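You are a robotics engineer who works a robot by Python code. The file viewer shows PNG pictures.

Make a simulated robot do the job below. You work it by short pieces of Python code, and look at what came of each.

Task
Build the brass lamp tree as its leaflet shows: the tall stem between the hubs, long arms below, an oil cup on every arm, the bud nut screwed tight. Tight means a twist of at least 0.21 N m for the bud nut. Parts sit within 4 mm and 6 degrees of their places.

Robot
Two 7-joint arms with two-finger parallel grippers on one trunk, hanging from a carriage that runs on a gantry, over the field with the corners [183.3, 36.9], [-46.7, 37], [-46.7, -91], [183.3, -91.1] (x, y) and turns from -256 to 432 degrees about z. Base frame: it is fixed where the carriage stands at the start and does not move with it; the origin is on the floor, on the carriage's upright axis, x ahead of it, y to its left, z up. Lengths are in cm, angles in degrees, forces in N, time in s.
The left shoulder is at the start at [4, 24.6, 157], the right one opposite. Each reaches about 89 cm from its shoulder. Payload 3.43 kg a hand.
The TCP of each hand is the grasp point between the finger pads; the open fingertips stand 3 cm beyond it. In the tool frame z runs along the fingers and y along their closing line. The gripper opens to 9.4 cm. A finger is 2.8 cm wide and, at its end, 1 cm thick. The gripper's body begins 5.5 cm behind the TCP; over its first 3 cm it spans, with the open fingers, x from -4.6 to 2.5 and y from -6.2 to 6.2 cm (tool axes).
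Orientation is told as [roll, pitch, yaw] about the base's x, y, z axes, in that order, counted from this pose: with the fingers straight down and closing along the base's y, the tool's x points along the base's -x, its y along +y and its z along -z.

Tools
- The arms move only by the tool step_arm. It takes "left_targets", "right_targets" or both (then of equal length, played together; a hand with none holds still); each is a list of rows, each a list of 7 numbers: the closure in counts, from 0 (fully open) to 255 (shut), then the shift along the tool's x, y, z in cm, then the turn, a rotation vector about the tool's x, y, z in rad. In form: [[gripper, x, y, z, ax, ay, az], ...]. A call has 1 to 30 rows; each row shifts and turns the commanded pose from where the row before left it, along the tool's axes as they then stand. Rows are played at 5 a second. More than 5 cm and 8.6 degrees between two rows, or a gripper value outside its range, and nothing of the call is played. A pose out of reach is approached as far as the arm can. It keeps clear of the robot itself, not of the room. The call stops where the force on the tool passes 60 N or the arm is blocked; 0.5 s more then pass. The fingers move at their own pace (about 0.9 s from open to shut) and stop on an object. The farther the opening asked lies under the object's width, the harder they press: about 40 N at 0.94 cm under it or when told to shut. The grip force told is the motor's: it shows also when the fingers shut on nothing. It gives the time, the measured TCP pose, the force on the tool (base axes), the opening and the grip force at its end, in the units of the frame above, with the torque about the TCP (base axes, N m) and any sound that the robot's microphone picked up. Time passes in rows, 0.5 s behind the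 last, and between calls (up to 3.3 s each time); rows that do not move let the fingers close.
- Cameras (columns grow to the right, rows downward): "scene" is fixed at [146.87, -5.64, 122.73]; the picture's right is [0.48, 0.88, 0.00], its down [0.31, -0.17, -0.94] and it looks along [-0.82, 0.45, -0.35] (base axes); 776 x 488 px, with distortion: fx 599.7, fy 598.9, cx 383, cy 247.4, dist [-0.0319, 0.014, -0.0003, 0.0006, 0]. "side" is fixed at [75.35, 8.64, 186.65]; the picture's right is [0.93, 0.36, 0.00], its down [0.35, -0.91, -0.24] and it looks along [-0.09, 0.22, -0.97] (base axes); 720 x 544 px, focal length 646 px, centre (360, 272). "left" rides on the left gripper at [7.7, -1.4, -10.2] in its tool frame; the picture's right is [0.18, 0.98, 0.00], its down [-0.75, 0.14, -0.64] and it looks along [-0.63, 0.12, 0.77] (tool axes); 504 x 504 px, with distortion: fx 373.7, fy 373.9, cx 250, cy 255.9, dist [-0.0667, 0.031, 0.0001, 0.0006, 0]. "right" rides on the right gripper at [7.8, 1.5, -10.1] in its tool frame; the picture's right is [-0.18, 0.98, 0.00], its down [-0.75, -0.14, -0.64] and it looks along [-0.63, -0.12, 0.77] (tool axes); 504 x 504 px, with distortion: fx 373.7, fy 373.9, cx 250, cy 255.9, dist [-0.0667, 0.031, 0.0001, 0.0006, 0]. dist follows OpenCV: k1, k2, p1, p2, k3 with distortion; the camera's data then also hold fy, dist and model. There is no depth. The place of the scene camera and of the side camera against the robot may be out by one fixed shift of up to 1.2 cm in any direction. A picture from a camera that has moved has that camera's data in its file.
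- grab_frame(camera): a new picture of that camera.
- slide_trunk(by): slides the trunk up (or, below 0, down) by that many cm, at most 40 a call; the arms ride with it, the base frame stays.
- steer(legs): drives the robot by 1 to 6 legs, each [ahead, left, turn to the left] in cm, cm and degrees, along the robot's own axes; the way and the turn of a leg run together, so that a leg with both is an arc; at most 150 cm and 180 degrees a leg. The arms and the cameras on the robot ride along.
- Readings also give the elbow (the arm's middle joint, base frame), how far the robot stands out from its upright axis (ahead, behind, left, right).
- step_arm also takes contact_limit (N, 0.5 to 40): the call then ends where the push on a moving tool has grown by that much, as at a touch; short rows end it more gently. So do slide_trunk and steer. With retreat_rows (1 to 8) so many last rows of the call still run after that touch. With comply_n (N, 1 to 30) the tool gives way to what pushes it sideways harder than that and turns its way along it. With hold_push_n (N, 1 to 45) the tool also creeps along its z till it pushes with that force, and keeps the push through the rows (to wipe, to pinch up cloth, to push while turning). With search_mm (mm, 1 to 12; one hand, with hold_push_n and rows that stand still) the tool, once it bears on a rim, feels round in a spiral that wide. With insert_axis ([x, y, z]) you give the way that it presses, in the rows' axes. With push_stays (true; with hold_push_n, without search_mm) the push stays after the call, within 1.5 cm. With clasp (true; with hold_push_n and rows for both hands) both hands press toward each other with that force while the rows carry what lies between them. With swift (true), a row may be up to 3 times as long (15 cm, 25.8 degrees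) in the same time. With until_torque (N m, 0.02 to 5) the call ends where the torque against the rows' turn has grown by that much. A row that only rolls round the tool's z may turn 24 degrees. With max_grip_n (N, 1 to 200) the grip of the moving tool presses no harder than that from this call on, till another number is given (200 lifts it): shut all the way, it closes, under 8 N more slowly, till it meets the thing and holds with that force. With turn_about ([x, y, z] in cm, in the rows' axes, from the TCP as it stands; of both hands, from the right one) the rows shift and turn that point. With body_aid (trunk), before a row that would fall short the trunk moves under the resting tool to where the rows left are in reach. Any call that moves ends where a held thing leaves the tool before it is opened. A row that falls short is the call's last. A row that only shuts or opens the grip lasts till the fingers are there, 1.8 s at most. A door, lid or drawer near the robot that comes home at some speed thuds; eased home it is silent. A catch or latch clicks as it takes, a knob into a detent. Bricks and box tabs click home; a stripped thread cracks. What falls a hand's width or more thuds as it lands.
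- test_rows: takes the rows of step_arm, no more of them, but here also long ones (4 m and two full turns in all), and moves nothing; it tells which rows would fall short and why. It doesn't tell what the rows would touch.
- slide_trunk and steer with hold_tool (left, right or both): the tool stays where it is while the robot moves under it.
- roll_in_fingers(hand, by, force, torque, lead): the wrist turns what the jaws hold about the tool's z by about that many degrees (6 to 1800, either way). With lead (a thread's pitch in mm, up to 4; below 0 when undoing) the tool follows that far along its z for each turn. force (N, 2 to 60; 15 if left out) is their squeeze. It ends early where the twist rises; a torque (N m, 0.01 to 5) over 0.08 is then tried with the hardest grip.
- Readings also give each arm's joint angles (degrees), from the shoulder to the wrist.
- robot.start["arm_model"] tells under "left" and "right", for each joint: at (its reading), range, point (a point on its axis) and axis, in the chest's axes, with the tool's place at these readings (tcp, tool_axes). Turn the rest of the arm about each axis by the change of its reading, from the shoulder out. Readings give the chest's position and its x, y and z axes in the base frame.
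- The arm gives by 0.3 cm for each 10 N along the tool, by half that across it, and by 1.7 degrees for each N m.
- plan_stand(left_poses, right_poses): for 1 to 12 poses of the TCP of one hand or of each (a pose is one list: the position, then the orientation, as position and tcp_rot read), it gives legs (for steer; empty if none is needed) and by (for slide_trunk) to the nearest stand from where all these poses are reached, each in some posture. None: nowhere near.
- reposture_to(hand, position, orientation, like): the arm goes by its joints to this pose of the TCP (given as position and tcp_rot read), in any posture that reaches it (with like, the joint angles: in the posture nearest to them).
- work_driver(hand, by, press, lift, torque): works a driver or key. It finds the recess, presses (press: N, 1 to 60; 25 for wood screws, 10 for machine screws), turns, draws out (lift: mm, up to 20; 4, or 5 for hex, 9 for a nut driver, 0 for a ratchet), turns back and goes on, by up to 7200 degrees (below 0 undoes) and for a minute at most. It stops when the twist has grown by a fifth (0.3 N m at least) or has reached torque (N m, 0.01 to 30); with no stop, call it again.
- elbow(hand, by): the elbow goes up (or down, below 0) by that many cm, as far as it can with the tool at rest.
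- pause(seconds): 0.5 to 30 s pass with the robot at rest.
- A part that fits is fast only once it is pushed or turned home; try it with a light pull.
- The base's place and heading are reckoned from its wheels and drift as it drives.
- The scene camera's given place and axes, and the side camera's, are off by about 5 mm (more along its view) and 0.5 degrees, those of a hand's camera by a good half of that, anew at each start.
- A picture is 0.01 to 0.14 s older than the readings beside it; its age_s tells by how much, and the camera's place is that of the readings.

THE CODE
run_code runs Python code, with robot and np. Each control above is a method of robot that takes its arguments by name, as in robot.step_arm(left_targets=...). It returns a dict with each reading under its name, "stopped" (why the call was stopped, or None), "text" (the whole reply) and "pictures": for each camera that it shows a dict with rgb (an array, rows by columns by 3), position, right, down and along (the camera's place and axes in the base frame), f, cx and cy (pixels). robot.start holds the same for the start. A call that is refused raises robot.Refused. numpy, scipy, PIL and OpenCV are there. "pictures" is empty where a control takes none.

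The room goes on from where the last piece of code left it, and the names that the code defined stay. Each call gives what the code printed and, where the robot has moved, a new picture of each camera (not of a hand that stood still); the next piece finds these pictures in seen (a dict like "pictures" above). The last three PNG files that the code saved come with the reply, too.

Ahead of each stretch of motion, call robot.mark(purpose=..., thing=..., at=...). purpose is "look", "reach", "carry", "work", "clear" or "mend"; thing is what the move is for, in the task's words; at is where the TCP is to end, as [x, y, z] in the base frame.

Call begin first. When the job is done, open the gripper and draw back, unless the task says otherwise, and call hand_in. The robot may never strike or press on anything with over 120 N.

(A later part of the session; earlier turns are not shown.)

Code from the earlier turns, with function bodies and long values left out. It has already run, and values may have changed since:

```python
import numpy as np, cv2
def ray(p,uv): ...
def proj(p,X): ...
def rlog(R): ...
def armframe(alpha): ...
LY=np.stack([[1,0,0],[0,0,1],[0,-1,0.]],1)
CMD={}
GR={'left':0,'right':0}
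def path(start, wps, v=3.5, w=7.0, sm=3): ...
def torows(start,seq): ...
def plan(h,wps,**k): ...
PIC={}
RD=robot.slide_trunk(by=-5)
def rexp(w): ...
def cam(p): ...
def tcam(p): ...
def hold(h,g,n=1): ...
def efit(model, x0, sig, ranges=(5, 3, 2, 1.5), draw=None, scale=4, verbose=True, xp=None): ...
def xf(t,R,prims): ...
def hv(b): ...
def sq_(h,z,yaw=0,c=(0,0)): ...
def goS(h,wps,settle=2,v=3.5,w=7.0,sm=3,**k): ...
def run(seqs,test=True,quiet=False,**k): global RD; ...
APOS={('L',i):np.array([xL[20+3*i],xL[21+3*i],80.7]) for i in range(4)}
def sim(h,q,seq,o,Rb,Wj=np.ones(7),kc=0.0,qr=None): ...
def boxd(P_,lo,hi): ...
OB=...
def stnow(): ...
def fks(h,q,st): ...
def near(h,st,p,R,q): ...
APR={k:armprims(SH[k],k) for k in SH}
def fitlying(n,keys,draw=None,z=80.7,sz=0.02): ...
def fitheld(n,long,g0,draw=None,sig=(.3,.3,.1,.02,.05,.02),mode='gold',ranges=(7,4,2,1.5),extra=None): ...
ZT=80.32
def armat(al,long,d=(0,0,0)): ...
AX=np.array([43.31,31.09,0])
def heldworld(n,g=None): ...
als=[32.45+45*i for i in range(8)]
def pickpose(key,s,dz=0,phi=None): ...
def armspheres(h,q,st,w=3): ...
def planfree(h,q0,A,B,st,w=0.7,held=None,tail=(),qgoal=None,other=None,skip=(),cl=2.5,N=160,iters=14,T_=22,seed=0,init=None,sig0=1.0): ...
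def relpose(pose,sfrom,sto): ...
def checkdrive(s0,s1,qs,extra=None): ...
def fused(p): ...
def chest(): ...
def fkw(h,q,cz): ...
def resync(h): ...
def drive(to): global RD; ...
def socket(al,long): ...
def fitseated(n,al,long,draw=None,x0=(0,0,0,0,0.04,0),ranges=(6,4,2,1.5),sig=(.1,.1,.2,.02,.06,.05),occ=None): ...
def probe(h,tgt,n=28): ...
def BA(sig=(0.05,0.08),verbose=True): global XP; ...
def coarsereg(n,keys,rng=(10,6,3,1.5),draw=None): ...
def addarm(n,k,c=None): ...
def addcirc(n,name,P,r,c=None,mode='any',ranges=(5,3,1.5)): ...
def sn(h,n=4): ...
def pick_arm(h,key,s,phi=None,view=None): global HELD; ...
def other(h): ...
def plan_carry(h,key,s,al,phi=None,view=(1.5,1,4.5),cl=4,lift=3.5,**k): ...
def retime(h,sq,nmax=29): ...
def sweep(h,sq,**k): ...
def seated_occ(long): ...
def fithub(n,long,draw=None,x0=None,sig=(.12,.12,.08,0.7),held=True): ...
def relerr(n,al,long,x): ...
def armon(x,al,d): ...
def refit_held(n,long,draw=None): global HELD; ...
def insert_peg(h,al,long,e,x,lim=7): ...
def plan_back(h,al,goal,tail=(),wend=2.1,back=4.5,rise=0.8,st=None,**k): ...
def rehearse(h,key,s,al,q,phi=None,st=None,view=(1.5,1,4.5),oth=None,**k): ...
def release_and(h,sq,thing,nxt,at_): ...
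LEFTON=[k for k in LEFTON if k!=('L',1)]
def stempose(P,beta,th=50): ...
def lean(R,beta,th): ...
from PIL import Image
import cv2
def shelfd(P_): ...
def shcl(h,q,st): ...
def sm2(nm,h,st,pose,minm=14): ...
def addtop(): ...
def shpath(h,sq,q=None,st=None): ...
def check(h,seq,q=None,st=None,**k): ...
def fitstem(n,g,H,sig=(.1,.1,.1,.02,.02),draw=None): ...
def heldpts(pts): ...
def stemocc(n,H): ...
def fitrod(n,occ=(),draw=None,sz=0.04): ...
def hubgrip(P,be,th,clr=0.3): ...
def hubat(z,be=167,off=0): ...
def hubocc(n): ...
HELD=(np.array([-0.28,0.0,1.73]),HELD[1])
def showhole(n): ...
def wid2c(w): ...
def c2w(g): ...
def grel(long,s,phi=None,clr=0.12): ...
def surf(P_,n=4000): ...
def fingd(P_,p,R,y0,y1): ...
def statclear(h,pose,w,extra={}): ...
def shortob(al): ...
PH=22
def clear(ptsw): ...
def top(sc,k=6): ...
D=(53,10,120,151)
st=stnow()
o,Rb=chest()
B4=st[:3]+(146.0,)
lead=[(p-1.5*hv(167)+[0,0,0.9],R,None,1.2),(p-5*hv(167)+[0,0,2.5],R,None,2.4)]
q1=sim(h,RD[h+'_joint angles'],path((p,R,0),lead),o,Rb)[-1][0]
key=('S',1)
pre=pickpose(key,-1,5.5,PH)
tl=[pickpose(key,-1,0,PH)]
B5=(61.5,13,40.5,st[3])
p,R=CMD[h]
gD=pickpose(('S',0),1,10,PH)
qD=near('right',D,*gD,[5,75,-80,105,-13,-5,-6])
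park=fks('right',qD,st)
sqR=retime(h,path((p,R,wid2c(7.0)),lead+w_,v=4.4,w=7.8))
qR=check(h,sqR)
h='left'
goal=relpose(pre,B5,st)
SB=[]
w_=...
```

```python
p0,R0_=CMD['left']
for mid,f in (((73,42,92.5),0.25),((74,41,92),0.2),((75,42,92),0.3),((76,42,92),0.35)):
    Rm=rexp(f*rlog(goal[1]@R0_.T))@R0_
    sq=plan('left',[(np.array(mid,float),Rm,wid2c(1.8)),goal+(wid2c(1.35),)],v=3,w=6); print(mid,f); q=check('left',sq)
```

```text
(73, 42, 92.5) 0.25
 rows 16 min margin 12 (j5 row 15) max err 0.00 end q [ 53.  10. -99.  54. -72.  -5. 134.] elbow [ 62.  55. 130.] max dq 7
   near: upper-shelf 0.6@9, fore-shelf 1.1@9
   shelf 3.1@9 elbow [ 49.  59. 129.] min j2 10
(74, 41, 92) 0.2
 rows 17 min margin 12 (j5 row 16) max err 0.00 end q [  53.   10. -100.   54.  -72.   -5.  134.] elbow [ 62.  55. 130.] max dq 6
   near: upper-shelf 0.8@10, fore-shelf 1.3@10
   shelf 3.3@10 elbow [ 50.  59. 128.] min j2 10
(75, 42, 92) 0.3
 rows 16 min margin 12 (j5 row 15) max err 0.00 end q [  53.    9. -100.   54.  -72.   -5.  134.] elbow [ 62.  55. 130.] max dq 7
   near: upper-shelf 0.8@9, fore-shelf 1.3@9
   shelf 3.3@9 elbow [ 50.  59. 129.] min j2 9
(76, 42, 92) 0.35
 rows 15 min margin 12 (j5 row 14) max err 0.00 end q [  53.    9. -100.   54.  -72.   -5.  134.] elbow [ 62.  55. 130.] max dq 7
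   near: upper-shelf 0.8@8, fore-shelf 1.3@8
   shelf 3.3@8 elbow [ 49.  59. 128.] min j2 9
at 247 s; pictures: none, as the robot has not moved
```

```python
sqL=SB[0][0]; sqL=hold('left',GR['left'],6)+sqL
print(robot.test_rows(left_targets=torows(CMD['left'],sqL+sqL[-1:]*(len(sqR)-len(sqL))),right_targets=torows(CMD['right'],sqR))['text'])
robot.mark(purpose='clear',thing='octagonal hub',at=lead[1][0].tolist())
run({'right':hold('right',wid2c(7.0),1)},quiet=True)
robot.mark(purpose='reach',thing='short arm',at=tl[0][0].tolist())
r=run({'left':sqL,'right':sqR})
if not r['stopped'] and 'leant' not in r['text']:
    checkdrive(stnow(),B5,{h:RD[h+'_joint angles'] for h in('left','right')}); r=drive(B5)
    n=sn('left'); x=fitlying(n,[('S',1),('S',0)],'a.png',z=ZT+0.61); print(APOS['S',1],APOS['S',0])
```

```text
every row is in reach
t 253.7 chest z 150.64 
  ! stops so far: 1
  left [78.81 46.43 89.22] err [ 0.04 -0.02 -0.03] [-0.37  0.12 -0.01] F [0.8, -0.3, -0.4] T [-0.01, 0.02, 0.0] w 1.35 0.0 
    q [55.3, 8.8, -104.2, 54.4, -70.1, -1.0, 135.9] elb [62.71, 54.57, 130.86]
  right [96.45 -6.99 93.26] err [-0.19 -0.14 -0.11] [ 0.23  0.09 -0.04] F [0.8, 0.1, -0.3] T [0.03, 0.04, 0.03] w 1.27 0.1 
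    q [2.1, 84.9, -79.6, 107.9, -15.3, -0.4, -4.7] elb [106.59, -22.7, 144.53]
 drive left [3. 3. 3. 3. 3. 3. 3. 3. 3. 3. 3. 3. 3.] end tcp [82.93 43.75 89.18]
 drive right [27. 27. 27. 28. 28. 28. 29. 29. 29. 30. 30. 30. 31.] end tcp [ 94.4  -11.36  93.18]
t 255.0 chest z 150.74 
  ! stops so far: 1
  left [83.   43.75 89.36] err [ 0.04  0.01 -0.01] [0. 0. 0.] F [-0.7, -0.1, -0.8] T [-0.01, 0.0, -0.01] w 1.35 0.0 
    q [55.3, 9.1, -104.1, 55.2, -69.9, -1.7, 136.3] elb [67.98, 54.1, 130.75]
  right [ 94.51 -11.29  93.31] err [0. 0. 0.] [0. 0. 0.] F [0.8, -1.4, 0.6] T [0.0, -0.01, 0.0] w 1.27 0.0 
    q [2.1, 84.9, -79.6, 107.9, -15.3, -0.4, -4.8] elb [102.29, -28.31, 144.46]
stand [ 61.57  13.06  40.49 150.79]
fit n 585 rms 0.34 x [79.477, 43.659, -0.09, 79.452, 38.029, 0.272, 81.021] sd [0.005, 0.006, 0.107, 0.003, 0.006, 0.081, 0.014]
[79.37 43.67 80.93] [79.35 38.07 80.93]
at 255 s; pictures: scene, right, left, side, a.png
```

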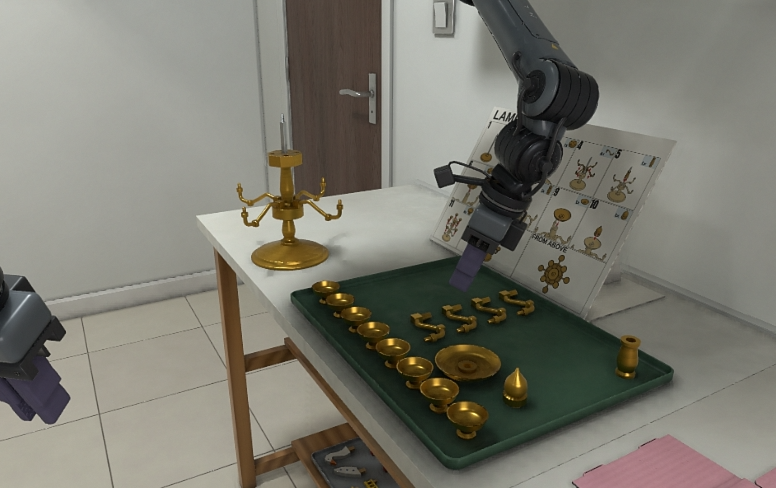

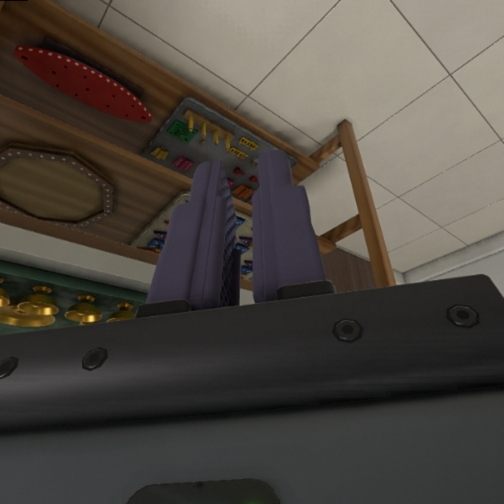

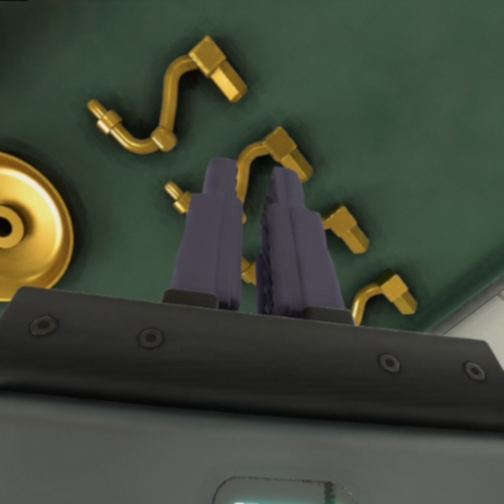

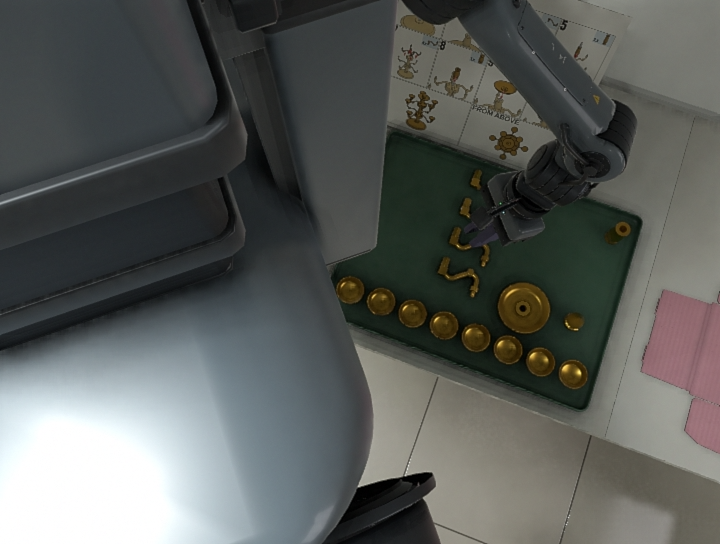

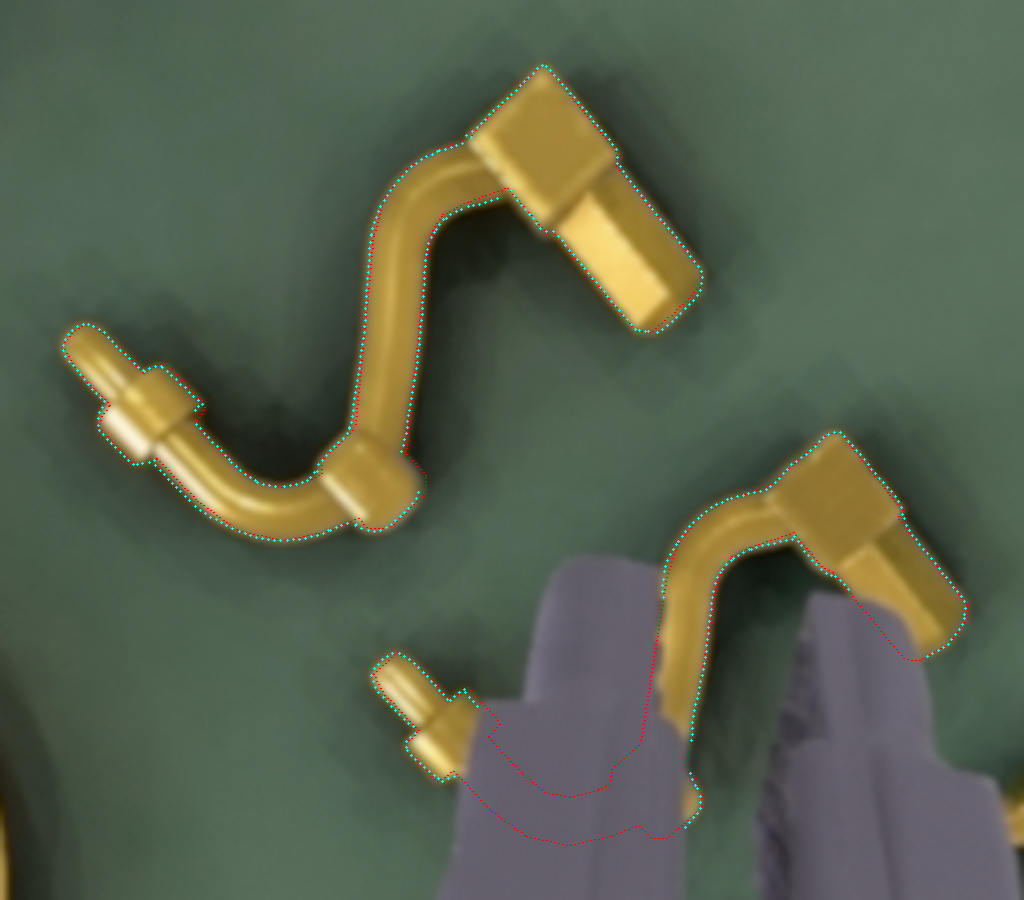

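```python
NV=np.array([-0.63,0,-0.77])
def pick_short(h,key,s,view,x=None):
    global HELD
    x=fitlying(view,[key],z=ZT+0.61,sz=0.03) if x is None else x
    APOS[key]=np.array([x[0],x[1],0.5*(x[-1]+ZT+0.61)]); resync(h)
    pp,Rp=pickpose(key,s,phi=PH); pp=pp-0.06*(LY@NV)
    r=goS(h,[(pp+[0,0,1.3],Rp,None,0.6),(pp,Rp,None,0.28)],sm=2,contact_limit=5); n1=sn(h)
    t,R=fused(PIC[n1]); g0=(R.T@(APOS[key]-t),R.T@LY)
    def fh(n,g,sig,draw=None):
        c=tcam(n); up=R.T@np.array([0,0,1.]); e1=R.T@np.array([1.,0,0]); e2=np.cross(up,e1); gp=g[1].T@(np.array([0,0,2.45])-g[0])
        def pose(x): Rr=g[1]@rexp([0,x[3],0]); return g[0]+g[1]@gp-Rr@gp+x[0]*e1+x[1]*e2+x[2]*up,Rr
        return pose(efit(lambda x:[(c,xf(*pose(x),APR[False]),'gold',())],np.zeros(4),sig,ranges=(7,4,2,1.5),draw=draw))
    g1=fh(n1,g0,[.3,.3,.05,.05]); pn,Rn=grel(False,s,PH); print('tool in arm frame',-g1[1].T@g1[0],'wanted',pn)
    if r['stopped']: HELD=g1; return None
    r=run({h:hold(h,255,1)}); n2=sn(h); g2=fh(n2,g1,[.3,.3,.01,.08],'a.png')
    for g in(g0,g1,g2): print(g[0],np.degrees(rlog(g0[1].T@g[1])))
    HELD=g2; return g2
key=('S',1); g=pick_short('left',key,-1,n,x)
```

```text
t 258.4 chest z 150.74 
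  ! stops so far: 1
  left [83.02 43.63 83.74] err [-0.01 -0.05 -0.06] [-0.04 -0.06 -0.08] F [0.08, 0.06, 0.0] T [0.0, 0.0, 0.01] w 1.35 0.0 
    q [49.8, -1.0, -108.9, 32.7, -64.9, 4.6, 126.7] elb [69.96, 48.03, 128.16]
fit n 307 rms 0.37 x [-0.054, -0.073, 0.075, -0.003] sd [0.003, 0.004, 0.015, 0.002]
tool in arm frame [ 3.6   2.69 -0.04] wanted [ 3.52  2.82 -0.07]
t 259.2 chest z 150.74 
  ! stops so far: 1
  left [83.04 43.63 83.81] err [ 0.02 -0.01  0.06] [-0.05 -0.02 -0.03] F [-0.03, -0.38, 0.84] T [-0.01, 0.06, -0.01] w 0.61 39.7 
    q [49.9, -1.1, -108.9, 32.6, -65.0, 4.7, 126.7] elb [69.96, 48.03, 128.16]
fit n 279 rms 0.39 x [0.065, -0.012, 0.001, 0.052] sd [0.003, 0.004, 0.008, 0.001]
[1.49 2.27 3.58] [0. 0. 0.]
[1.6  2.25 3.54] [-0.   -0.16  0.  ]
[1.66 2.1  3.57] [-0.    2.81 -0.  ]
at 259 s; pictures: scene, left, side, a.png
```

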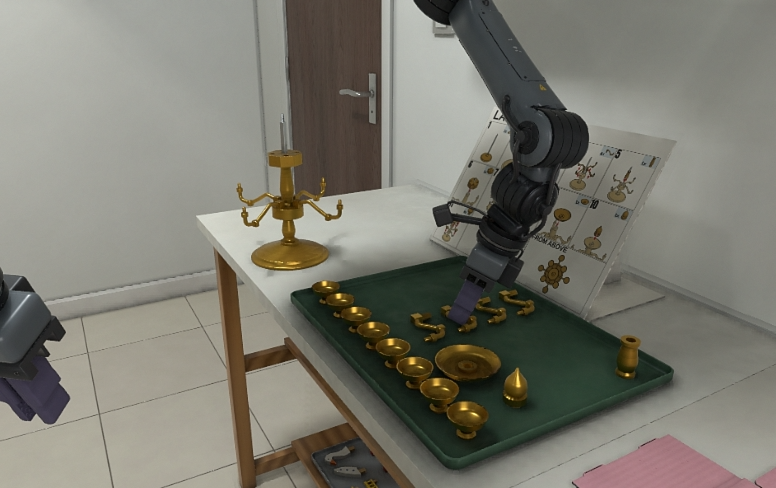

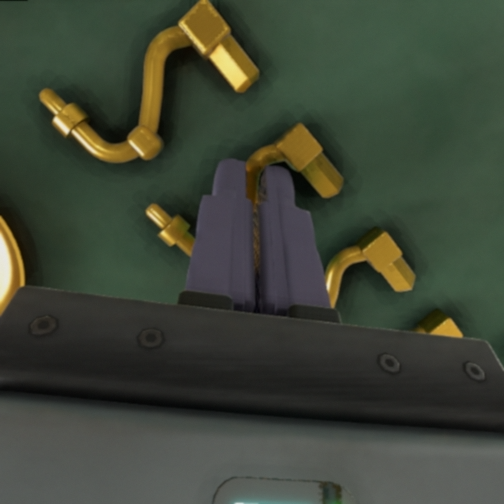

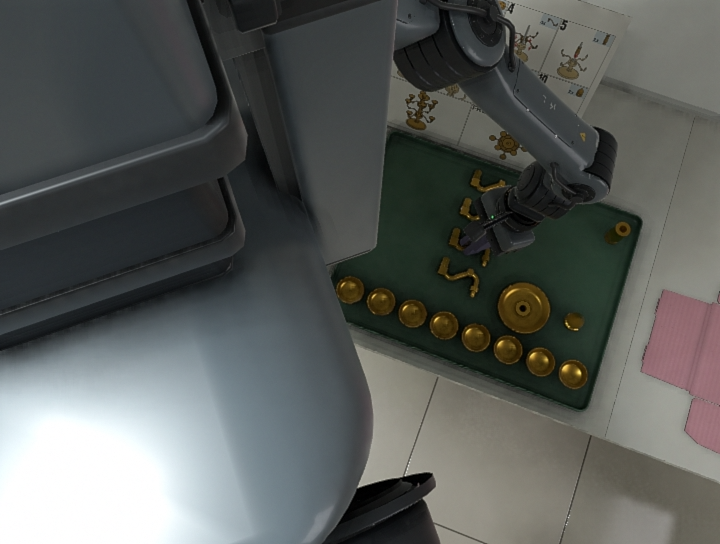

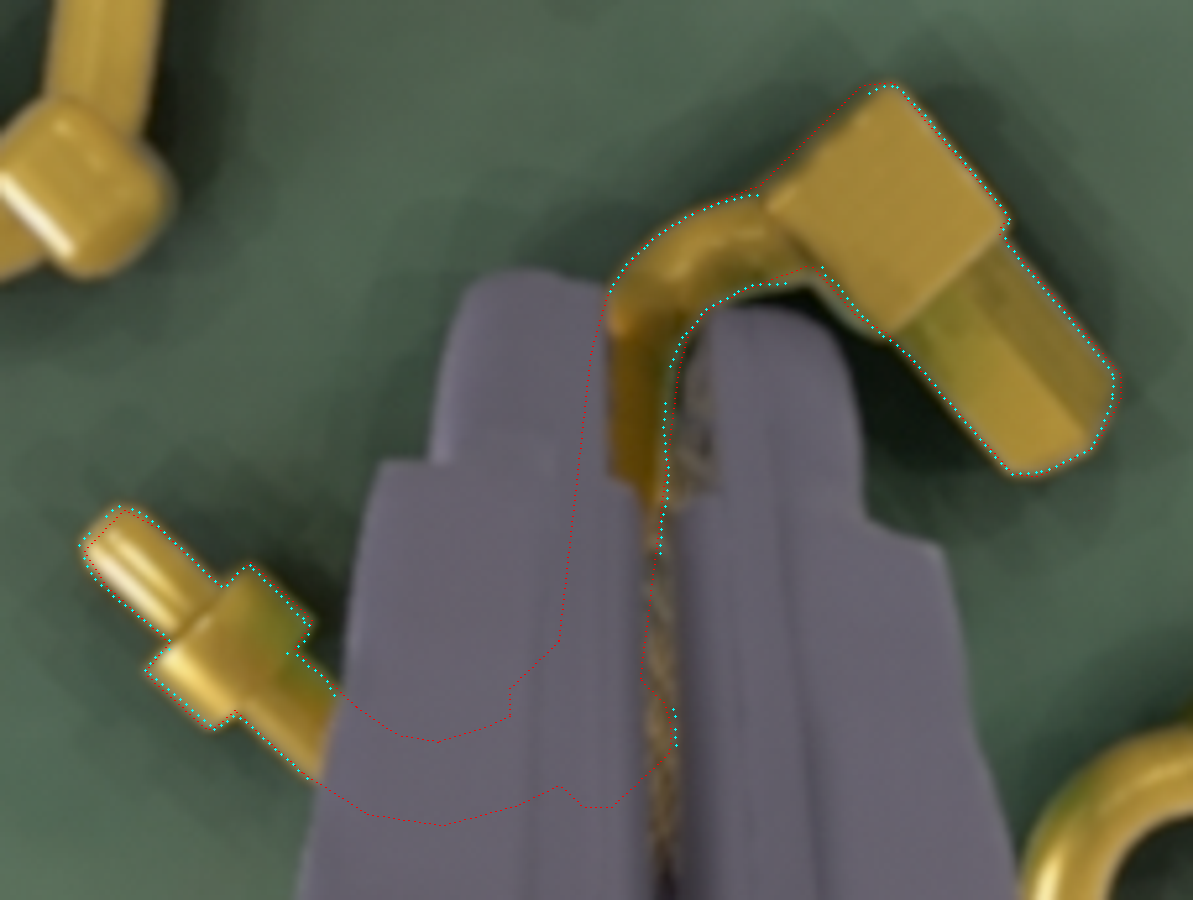

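```python
AX[:2]=[43.38,31.1]; al=als[1]
SQ=[plan_carry('left',key,-1,al,PH,view=(1.0,0.8,4.3),qgoal=np.array([-30,56,-55,70,-12,95,116]),seed=sd,iters=20,T_=26,sig0=.7) for sd in(0,1,2)]
```

```text
plan cost 44.4 clear 1.8 margin 17 [[83, 40, 89], [81, 36, 91], [79, 36, 95], [75, 38, 98], [67, 41, 100], [54, 41, 102]]
 rows 30 min margin 17 (j5 row 3) max err 0.00 end q [-41.  63. -45.  81. -10.  92. 116.] elbow [ 22.  50. 136.] max dq 8
   near: held-tray 0.4@0, fing-tray 0.6@0, held-table 0.7@0, fing-table 0.9@0, held-S0 1.6@0, held-S2 1.6@0, upper-shelf 1.8@27, held-hubOL 1.9@26, held-rod 2.1@27
   shelf 4.3@27 elbow [ 22.  50. 136.] min j2 -0
 rows 7 min margin 21 (j6 row 6) max err 0.00 end q [-30.  57. -55.  71.  -8.  94. 116.] elbow [ 24.  49. 132.] max dq 2
   near: held-hubOL -1.5@6, fing-hubOL 0.2@6, held-stemTL 0.5@6, body-A122 0.7@6, held-rod 1.0@4, box-A122 1.9@6, upper-shelf 2.1@0, fore-shelf 2.6@0, fing-rod 2.6@4
   shelf 4.6@0 elbow [ 22.  50. 136.] min j2 57
every row is in reach
 plan cost 44.3 clear 1.8 margin 17 [[85, 37, 90], [86, 32, 92], [84, 32, 94], [77, 38, 97], [67, 42, 100], [54, 42, 102]]
 rows 31 min margin 17 (j5 row 3) max err 0.00 end q [-40.  63. -45.  81. -11.  92. 115.] elbow [ 22.  50. 136.] max dq 6
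   near: held-tray 0.4@0, fing-tray 0.6@0, held-table 0.7@0, fing-table 0.9@0, held-S0 1.6@0, held-S2 1.6@0, upper-shelf 1.8@28, held-hubOL 1.9@27, held-rod 2.1@28
   shelf 4.3@28 elbow [ 22.  50. 136.] min j2 -0
 rows 7 min margin 21 (j6 row 6) max err 0.00 end q [-30.  57. -55.  71.  -9.  94. 115.] elbow [ 24.  49. 132.] max dq 2
   near: held-hubOL -1.5@6, fing-hubOL 0.2@6, held-stemTL 0.5@6, body-A122 0.7@6, held-rod 1.0@4, box-A122 1.9@6, upper-shelf 2.1@0, fore-shelf 2.6@0, fing-rod 2.6@4
   shelf 4.6@0 elbow [ 22.  50. 136.] min j2 57
every row is in reach
 plan cost 44.8 clear 1.8 margin 16 [[83, 40, 88], [81, 38, 90], [76, 39, 93], [71, 42, 95], [64, 44, 97], [52, 42, 101]]
 rows 31 min margin 16 (j5 row 3) max err 0.00 end q [-40.  63. -44.  81. -13.  92. 113.] elbow [ 22.  50. 136.] max dq 5
   near: held-tray 0.4@0, fing-tray 0.6@0, held-table 0.7@0, fing-table 0.9@0, held-S0 1.6@0, held-S2 1.6@0, held-hubOL 1.7@27, upper-shelf 1.8@28, held-rod 2.1@28
   shelf 4.3@28 elbow [ 22.  50. 136.] min j2 -0
 rows 7 min margin 21 (j6 row 6) max err 0.00 end q [-30.  57. -55.  71. -11.  94. 113.] elbow [ 24.  49. 132.] max dq 2
   near: held-hubOL -1.5@6, fing-hubOL 0.2@6, held-stemTL 0.5@6, body-A122 0.7@6, held-rod 1.0@4, box-A122 1.9@6, upper-shelf 2.1@0, fore-shelf 2.6@0, fing-rod 2.6@4
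   shelf 4.6@0 elbow [ 23.  50. 136.] min j2 57
every row is in reach
at 259 s; pictures: scene, side
```

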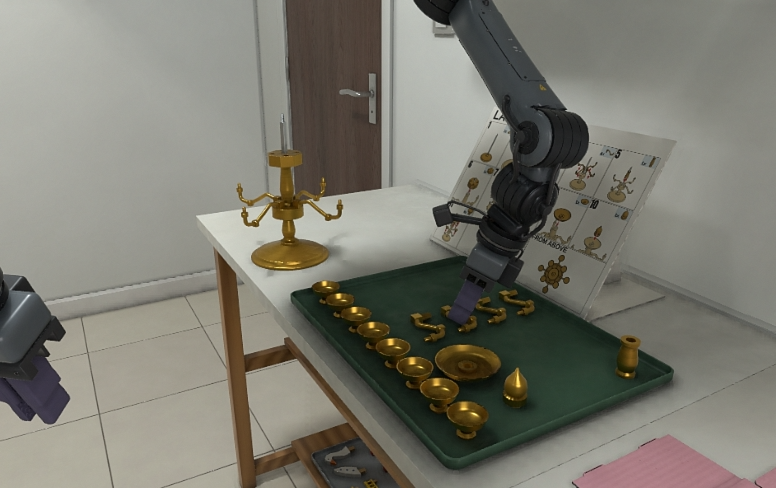

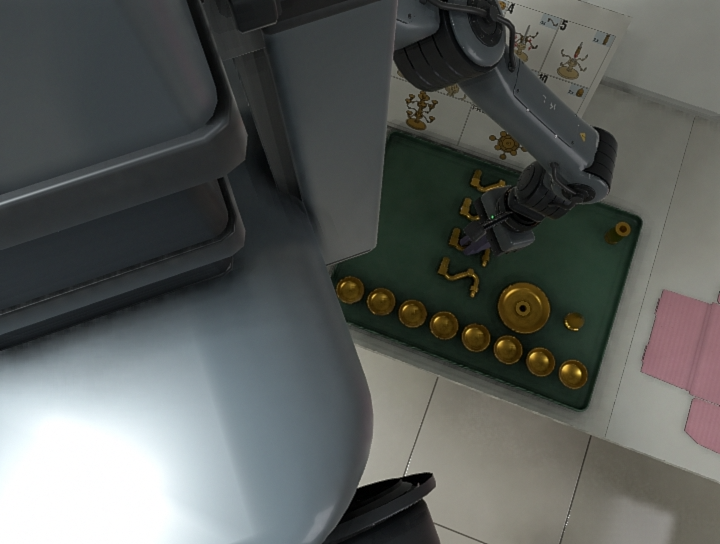

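```python
robot.mark(purpose='carry',thing='short arm',at=armat(al,False)[0].tolist())
r=sweep('left',SQ[0]); n=sn('left'); LEFTON.remove(key)
if not r['stopped']:
    refit_held(n,False,'b.png'); x=fithub(n,False,'a.png'); print(relerr(n,al,False,x))
```

```text
t 265.3 chest z 150.71 
  ! stops so far: 1
  left [ 41.43  38.47 104.41] err [-0.01  0.01  0.03] [-0.04  0.21 -0.19] F [0.07, -0.15, -0.76] T [0.02, 0.02, 0.03] w 0.6 40.0 
    q [-40.3, 63.0, -44.3, 81.0, -13.2, 91.5, 113.4] elb [22.24, 50.42, 136.1]
fit n 265 rms 0.42 x [-0.012, -0.022, 0.029, -0.002, -0.002, 0.0] sd [0.007, 0.005, 0.012, 0.004, 0.002, 0.004]
 held moved [-0.02 -0.02  0.03] [-0.12 -0.11  0.01]
fit n 309 rms 0.27 x [43.553, 30.992, 100.179, 32.236] sd [0.014, 0.01, 0.008, 0.153]
(array([1.08, 1.  , 2.48]), array([ 0.07, -0.03,  0.03]))
at 265 s; pictures: scene, left, side, b.png, a.png
```

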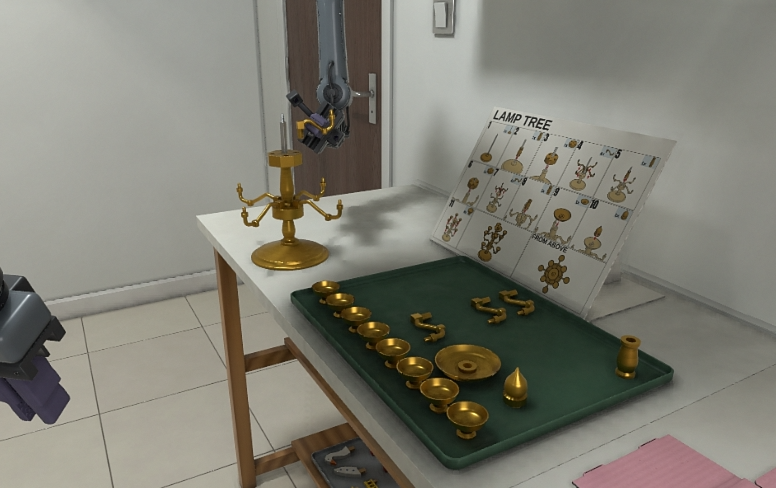

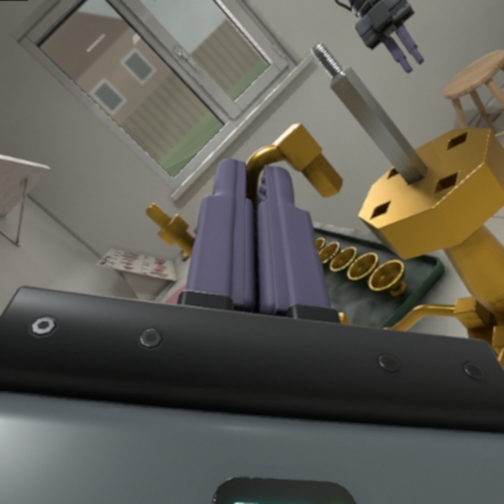

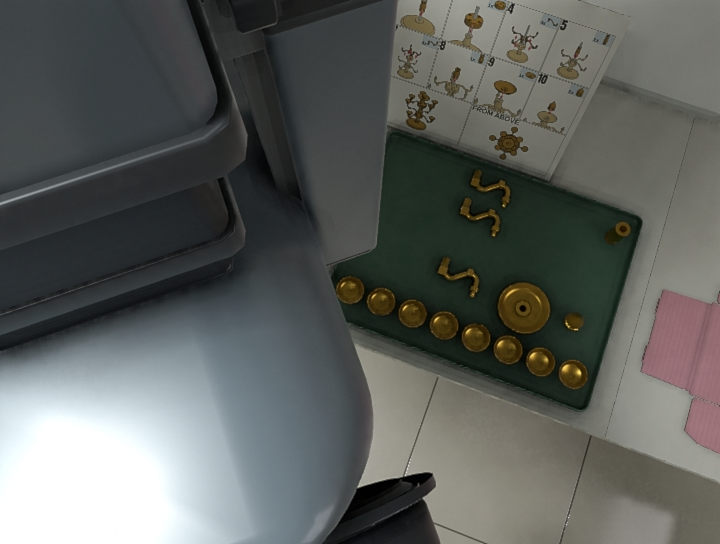

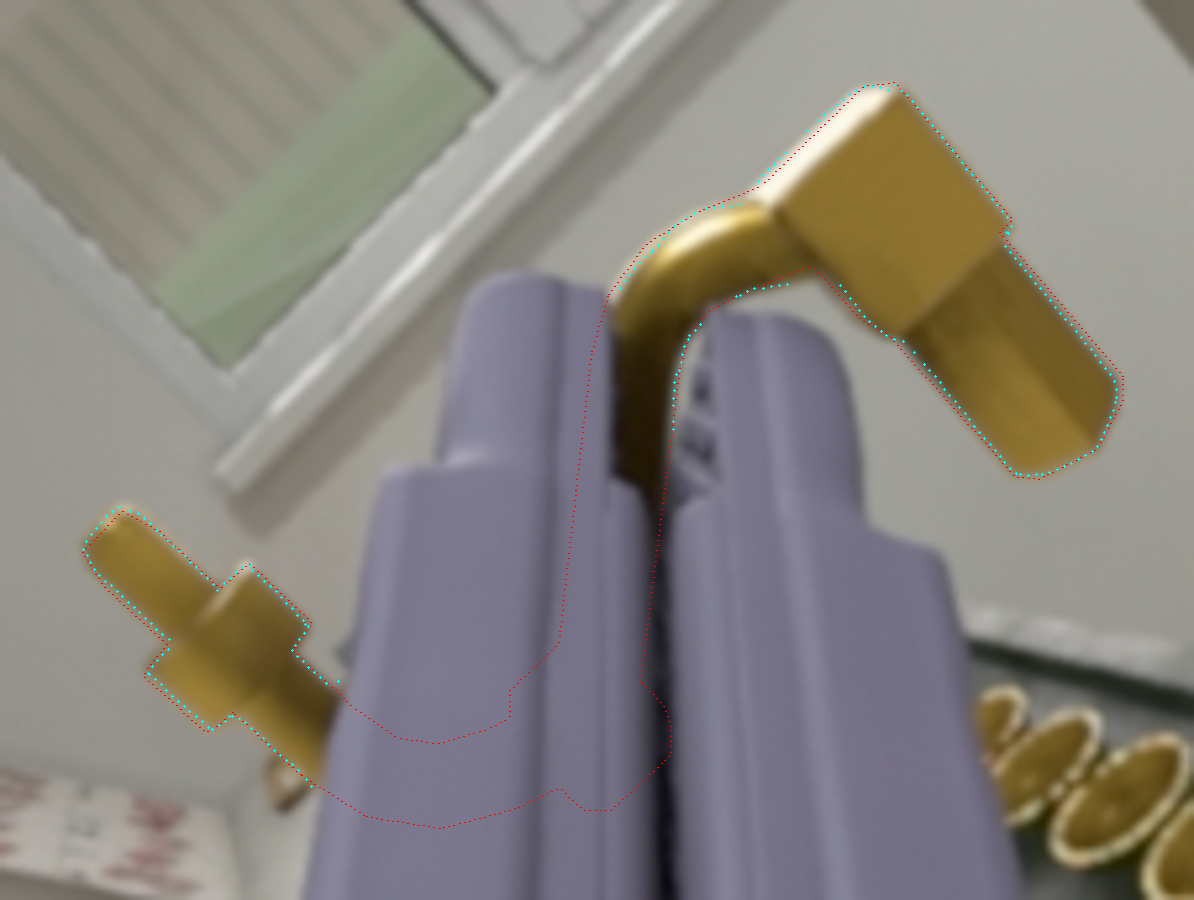

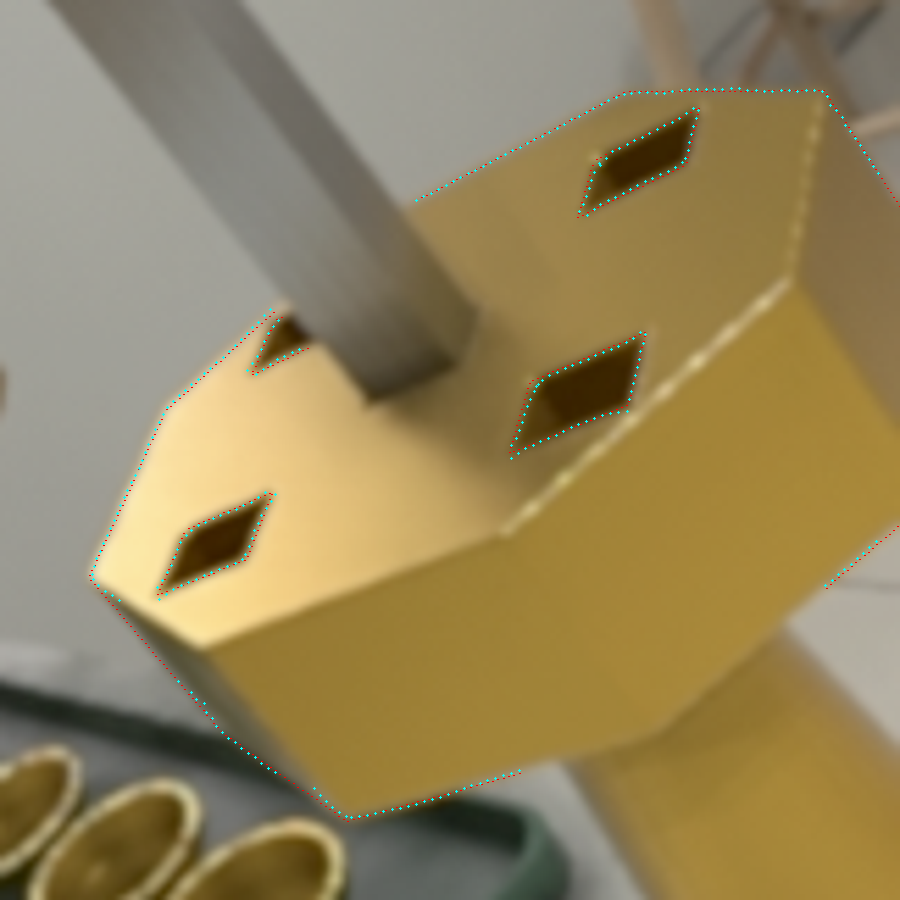

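```python
im=PIC[n]['rgb'][135:265,0:80]; Image.fromarray(im).resize((640,1040),Image.LANCZOS).save('a.png')
c=cam(n); nsh=n; print(c['position'])
```

```text
[ 28.87  39.45 107.55]
at 265 s; pictures: a.png
```

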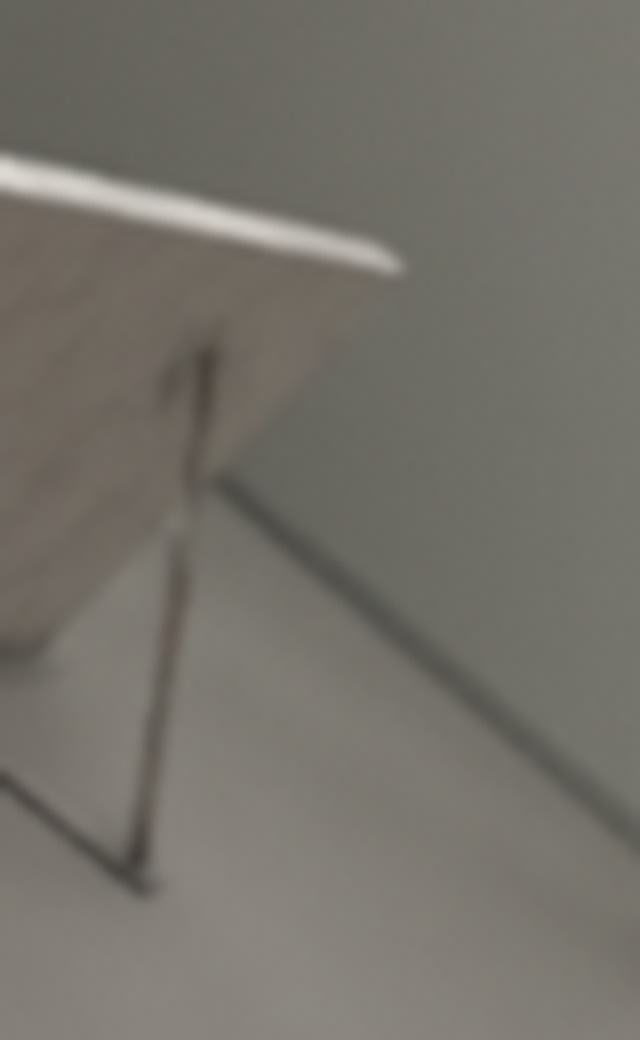

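```python
def pix(u,v): return np.array([(u+0.5)/8-0.5,135+(v+0.5)/8-0.5])
def onplane(uv,ax,val): o,d=ray(c,uv); return o+d*(val-o[ax])/d[ax]
for yw in(81,83):
    back=onplane(pix(45,650),1,yw); fr=onplane(pix(403,268),0,back[0]); print('wall',yw,'back corner',back.round(1),'front corner',fr.round(1),'edge',onplane(pix(0,188),2,fr[2]).round(1))
    bb=onplane(pix(150,888),1,yw); print(' bracket foot',bb.round(1),'bracket tip',onplane(pix(205,350),0,bb[0]).round(1))
```

```text
wall 81 back corner [167.3  81.  139.2] front corner [167.3  59.1 139.4] edge [127.1  59.4 139.4]
 bracket foot [152.5  81.  127.4] bracket tip [152.5  64.1 139. ]
wall 83 back corner [174.   83.  140.7] front corner [174.  60. 141.] edge [131.8  60.4 141. ]
 bracket foot [158.4  83.  128.3] bracket tip [158.4  65.3 140.5]
at 265 s; pictures: none, as the robot has not moved
```

```python
def shelfd(P_):
    w=np.maximum(((139-(P_[:,1]-63)*0.68)-P_[:,2])/1.21,62-P_[:,1])
    return np.minimum(boxd(P_,(5,59,139),(200,90,175)),w)
OB['shelf']=lambda P_:shelfd(P_)-1.0
print(shcl('left',RD['left_joint angles'],stnow()))
resync('left'); goS('left',[armon(x,al,(0.2,0.1,3.0)),armon(x,al,(0,0,2.15))+(255,0.6)],v=1.5); n=sn('left'); x=fithub(n,False,'a.png',x0=x); e=relerr(n,al,False,x); print(e); e=e[0]
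```

```text
2.580130436832425
t 266.8 chest z 150.71 
  ! stops so far: 1
  left [ 42.21  37.19 102.22] err [ 0.04 -0.01 -0.07] [0.05 0.1  0.06] F [0.19, -0.34, -0.56] T [0.02, 0.04, 0.0] w 0.6 40.1 
    q [-34.9, 59.8, -50.1, 77.2, -12.5, 91.2, 113.0] elb [23.05, 49.69, 133.87]
fit n 334 rms 0.30 x [43.637, 31.023, 100.105, 32.306] sd [0.012, 0.009, 0.006, 0.168]
(array([-0.05,  0.03,  0.37]), array([ 0.1 , -0.02, -0.  ]))
at 267 s; pictures: scene, left, side, a.png
```

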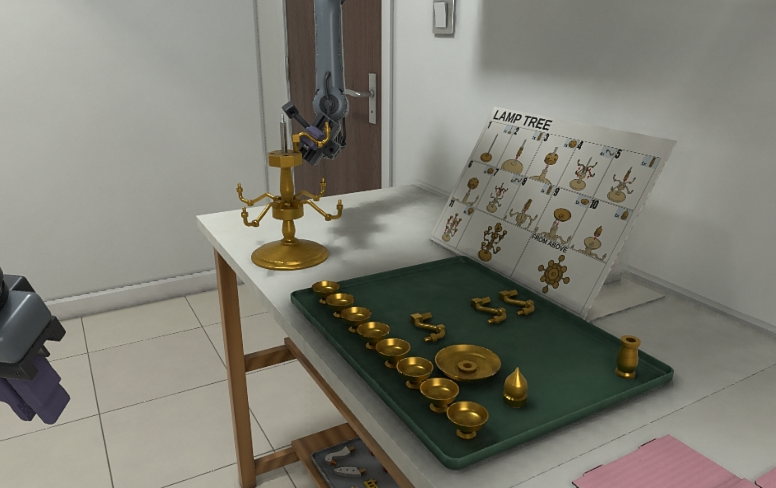

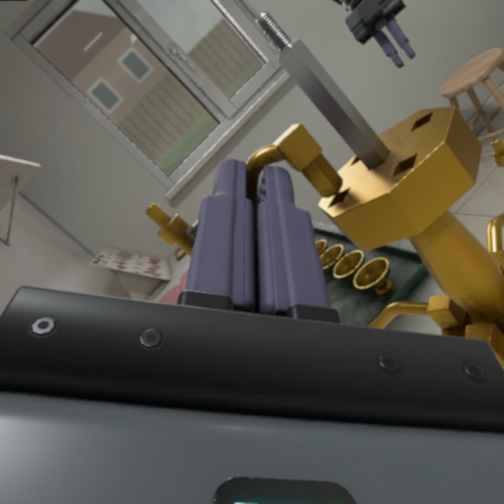

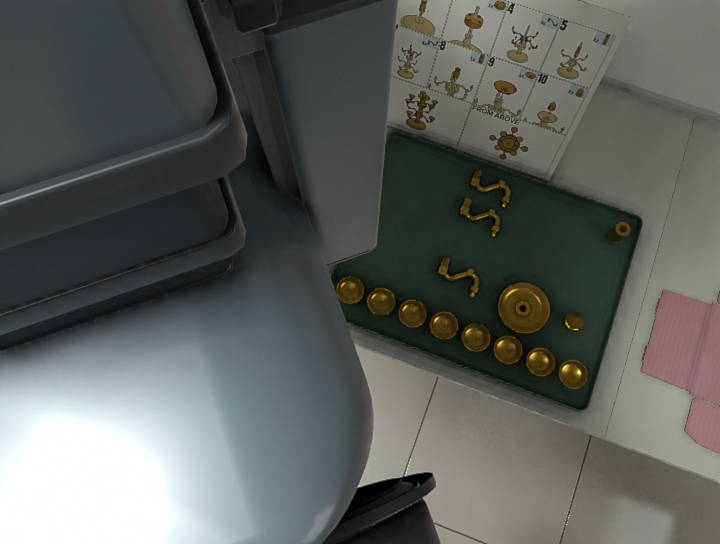

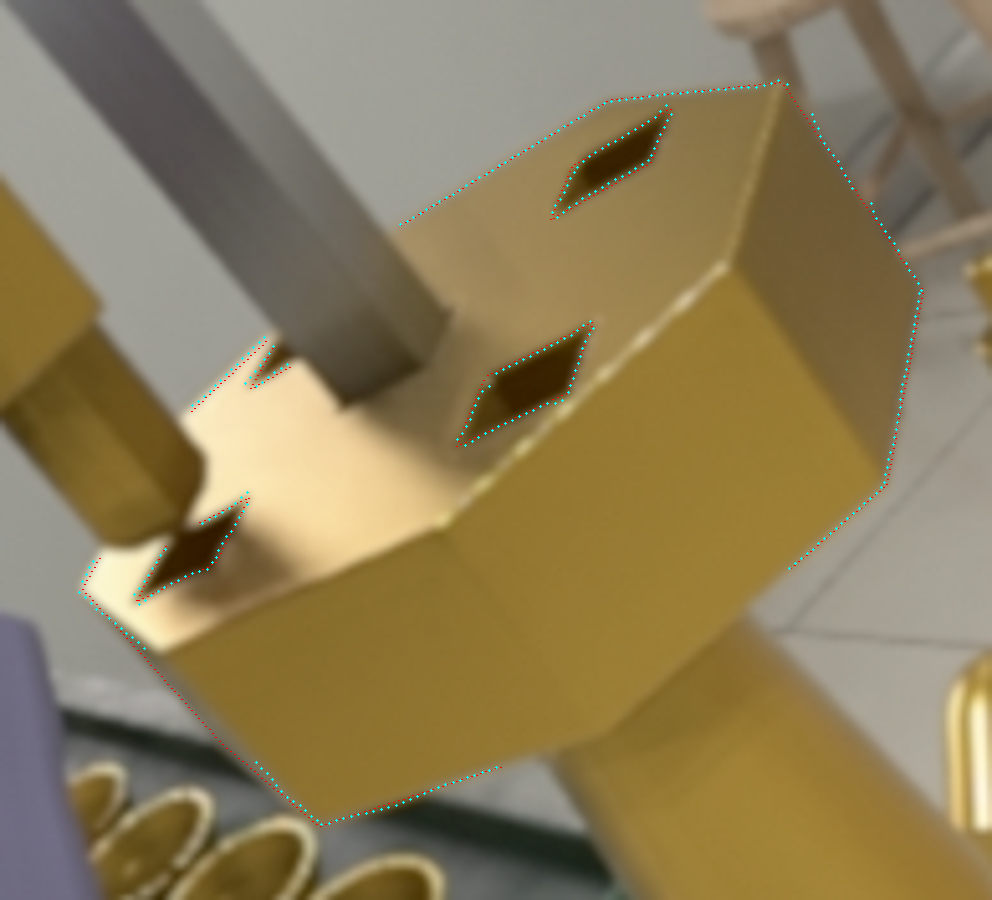

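```python
npin=n
n,out=insert_peg('left',al,False,e,x)
Image.fromarray(PIC[npin]['rgb'][0:70,245:315]).resize((840,840),Image.LANCZOS).save('a.png')
```

```text
t 268.4 chest z 150.71 
  ! stops so far: 1 
  ! stopped in row 6 (left hand): the force on the tool changed by as much as was asked; the commanded pose now lies on the row's line, as far along as the tool got
  left [ 42.24  37.31 102.02] err [0. 0. 0.] [0. 0. 0.] F [-0.4, -1.2, 0.9] T [-0.09, 0.0, -0.06] w 0.6 39.9 
    q [-33.9, 59.5, -50.9, 76.3, -12.6, 91.8, 113.0] elb [23.26, 49.85, 133.62]
(array([0.07, 0.03, 0.19]), array([-0.16,  0.08, -0.07]))
at 268 s; pictures: scene, side, a.png
```

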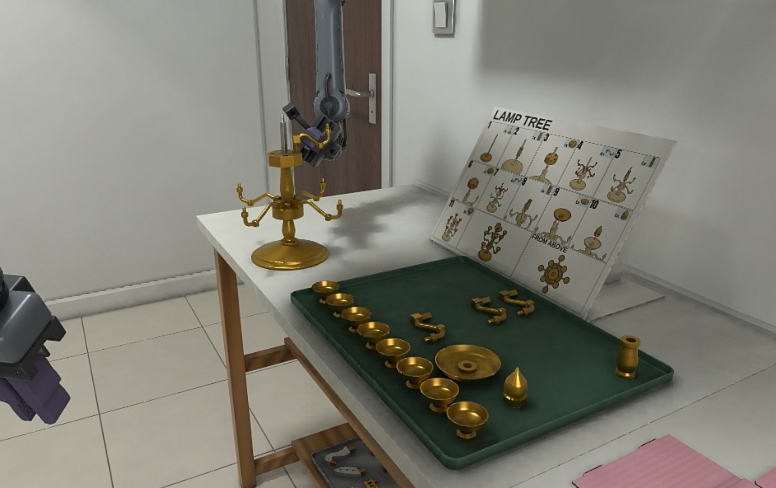

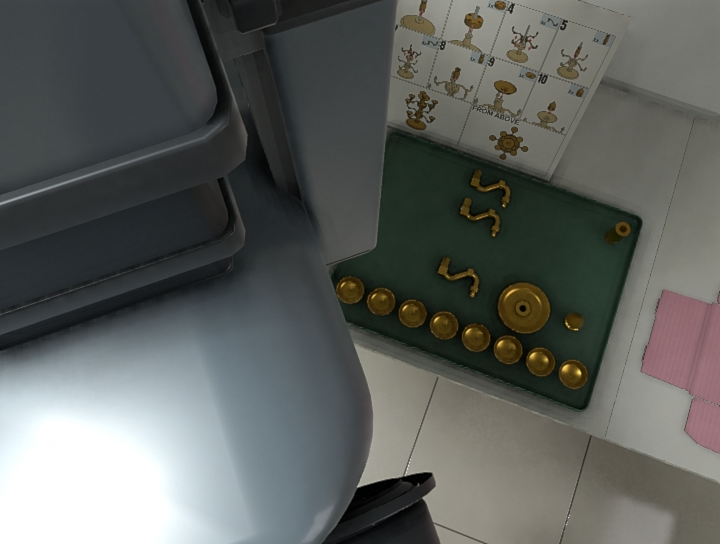

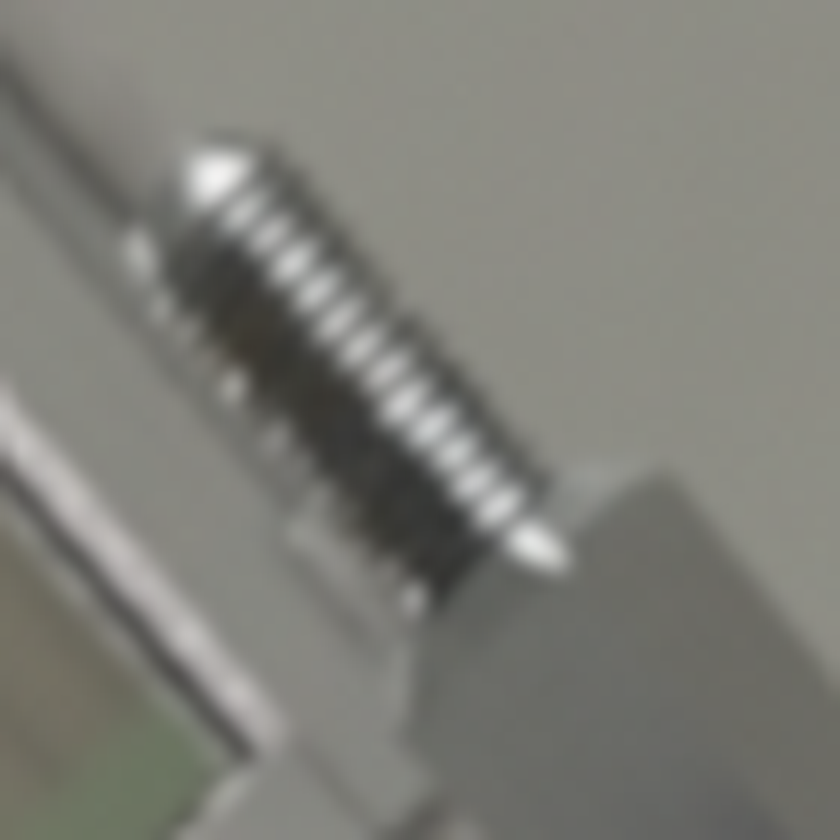

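```python
n=sn('left'); c=cam(n); x2=fithub(n,False,x0=x); print(relerr(n,al,False,x2))
g_=fitheld(n,False,HELD,None,sig=(.1,.1,.02,.004,.02,.004),ranges=(3,1.5)); print(g_[0]-HELD[0],np.degrees(rlog(HELD[1].T@g_[1])))
def showpeg(ns,al,xs,half=32,sc=10):
    ims=[]
    for n,x in zip(ns,xs):
        c=cam(n); t,R=heldworld(n); uv0=proj(c,t+R@[0,0,-1.78]).round().astype(int)-half
        im=cv2.resize(PIC[n]['rgb'][uv0[1]:uv0[1]+2*half,uv0[0]:uv0[0]+2*half],None,fx=sc,fy=sc,interpolation=cv2.INTER_CUBIC); im2=im.copy()
        A=armframe(al+x[3]-32.45)
        for P_,col in ((xf(x[:3]+2.2*A[:,0],A,[sq_(0.436,0,45)])[0],(0,255,0)),(xf(t,R,[sq_(0.4,-1.78,45)])[0],(255,0,0))):
            uv=((proj(c,P_)-uv0+0.5)*sc).astype(np.int32); cv2.polylines(im2,[uv],True,col,1)
        ims.append(np.vstack([im,im2]))
    Image.fromarray(np.hstack(ims)).save('a.png')
showpeg([npin,n],al,[x,x2])
```

```text
fit n 326 rms 0.28 x [43.649, 31.035, 100.123, 32.289] sd [0.012, 0.009, 0.006, 0.166]
(array([0.06, 0.04, 0.17]), array([-0.16,  0.08, -0.05]))
fit n 253 rms 0.41 x [-0.008, 0.012, 0.012, -0.001, 0.006, -0.002] sd [0.007, 0.005, 0.012, 0.004, 0.002, 0.004]
[0.01 0.   0.01] [-0.05  0.34 -0.1 ]
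at 268 s; pictures: a.png
```

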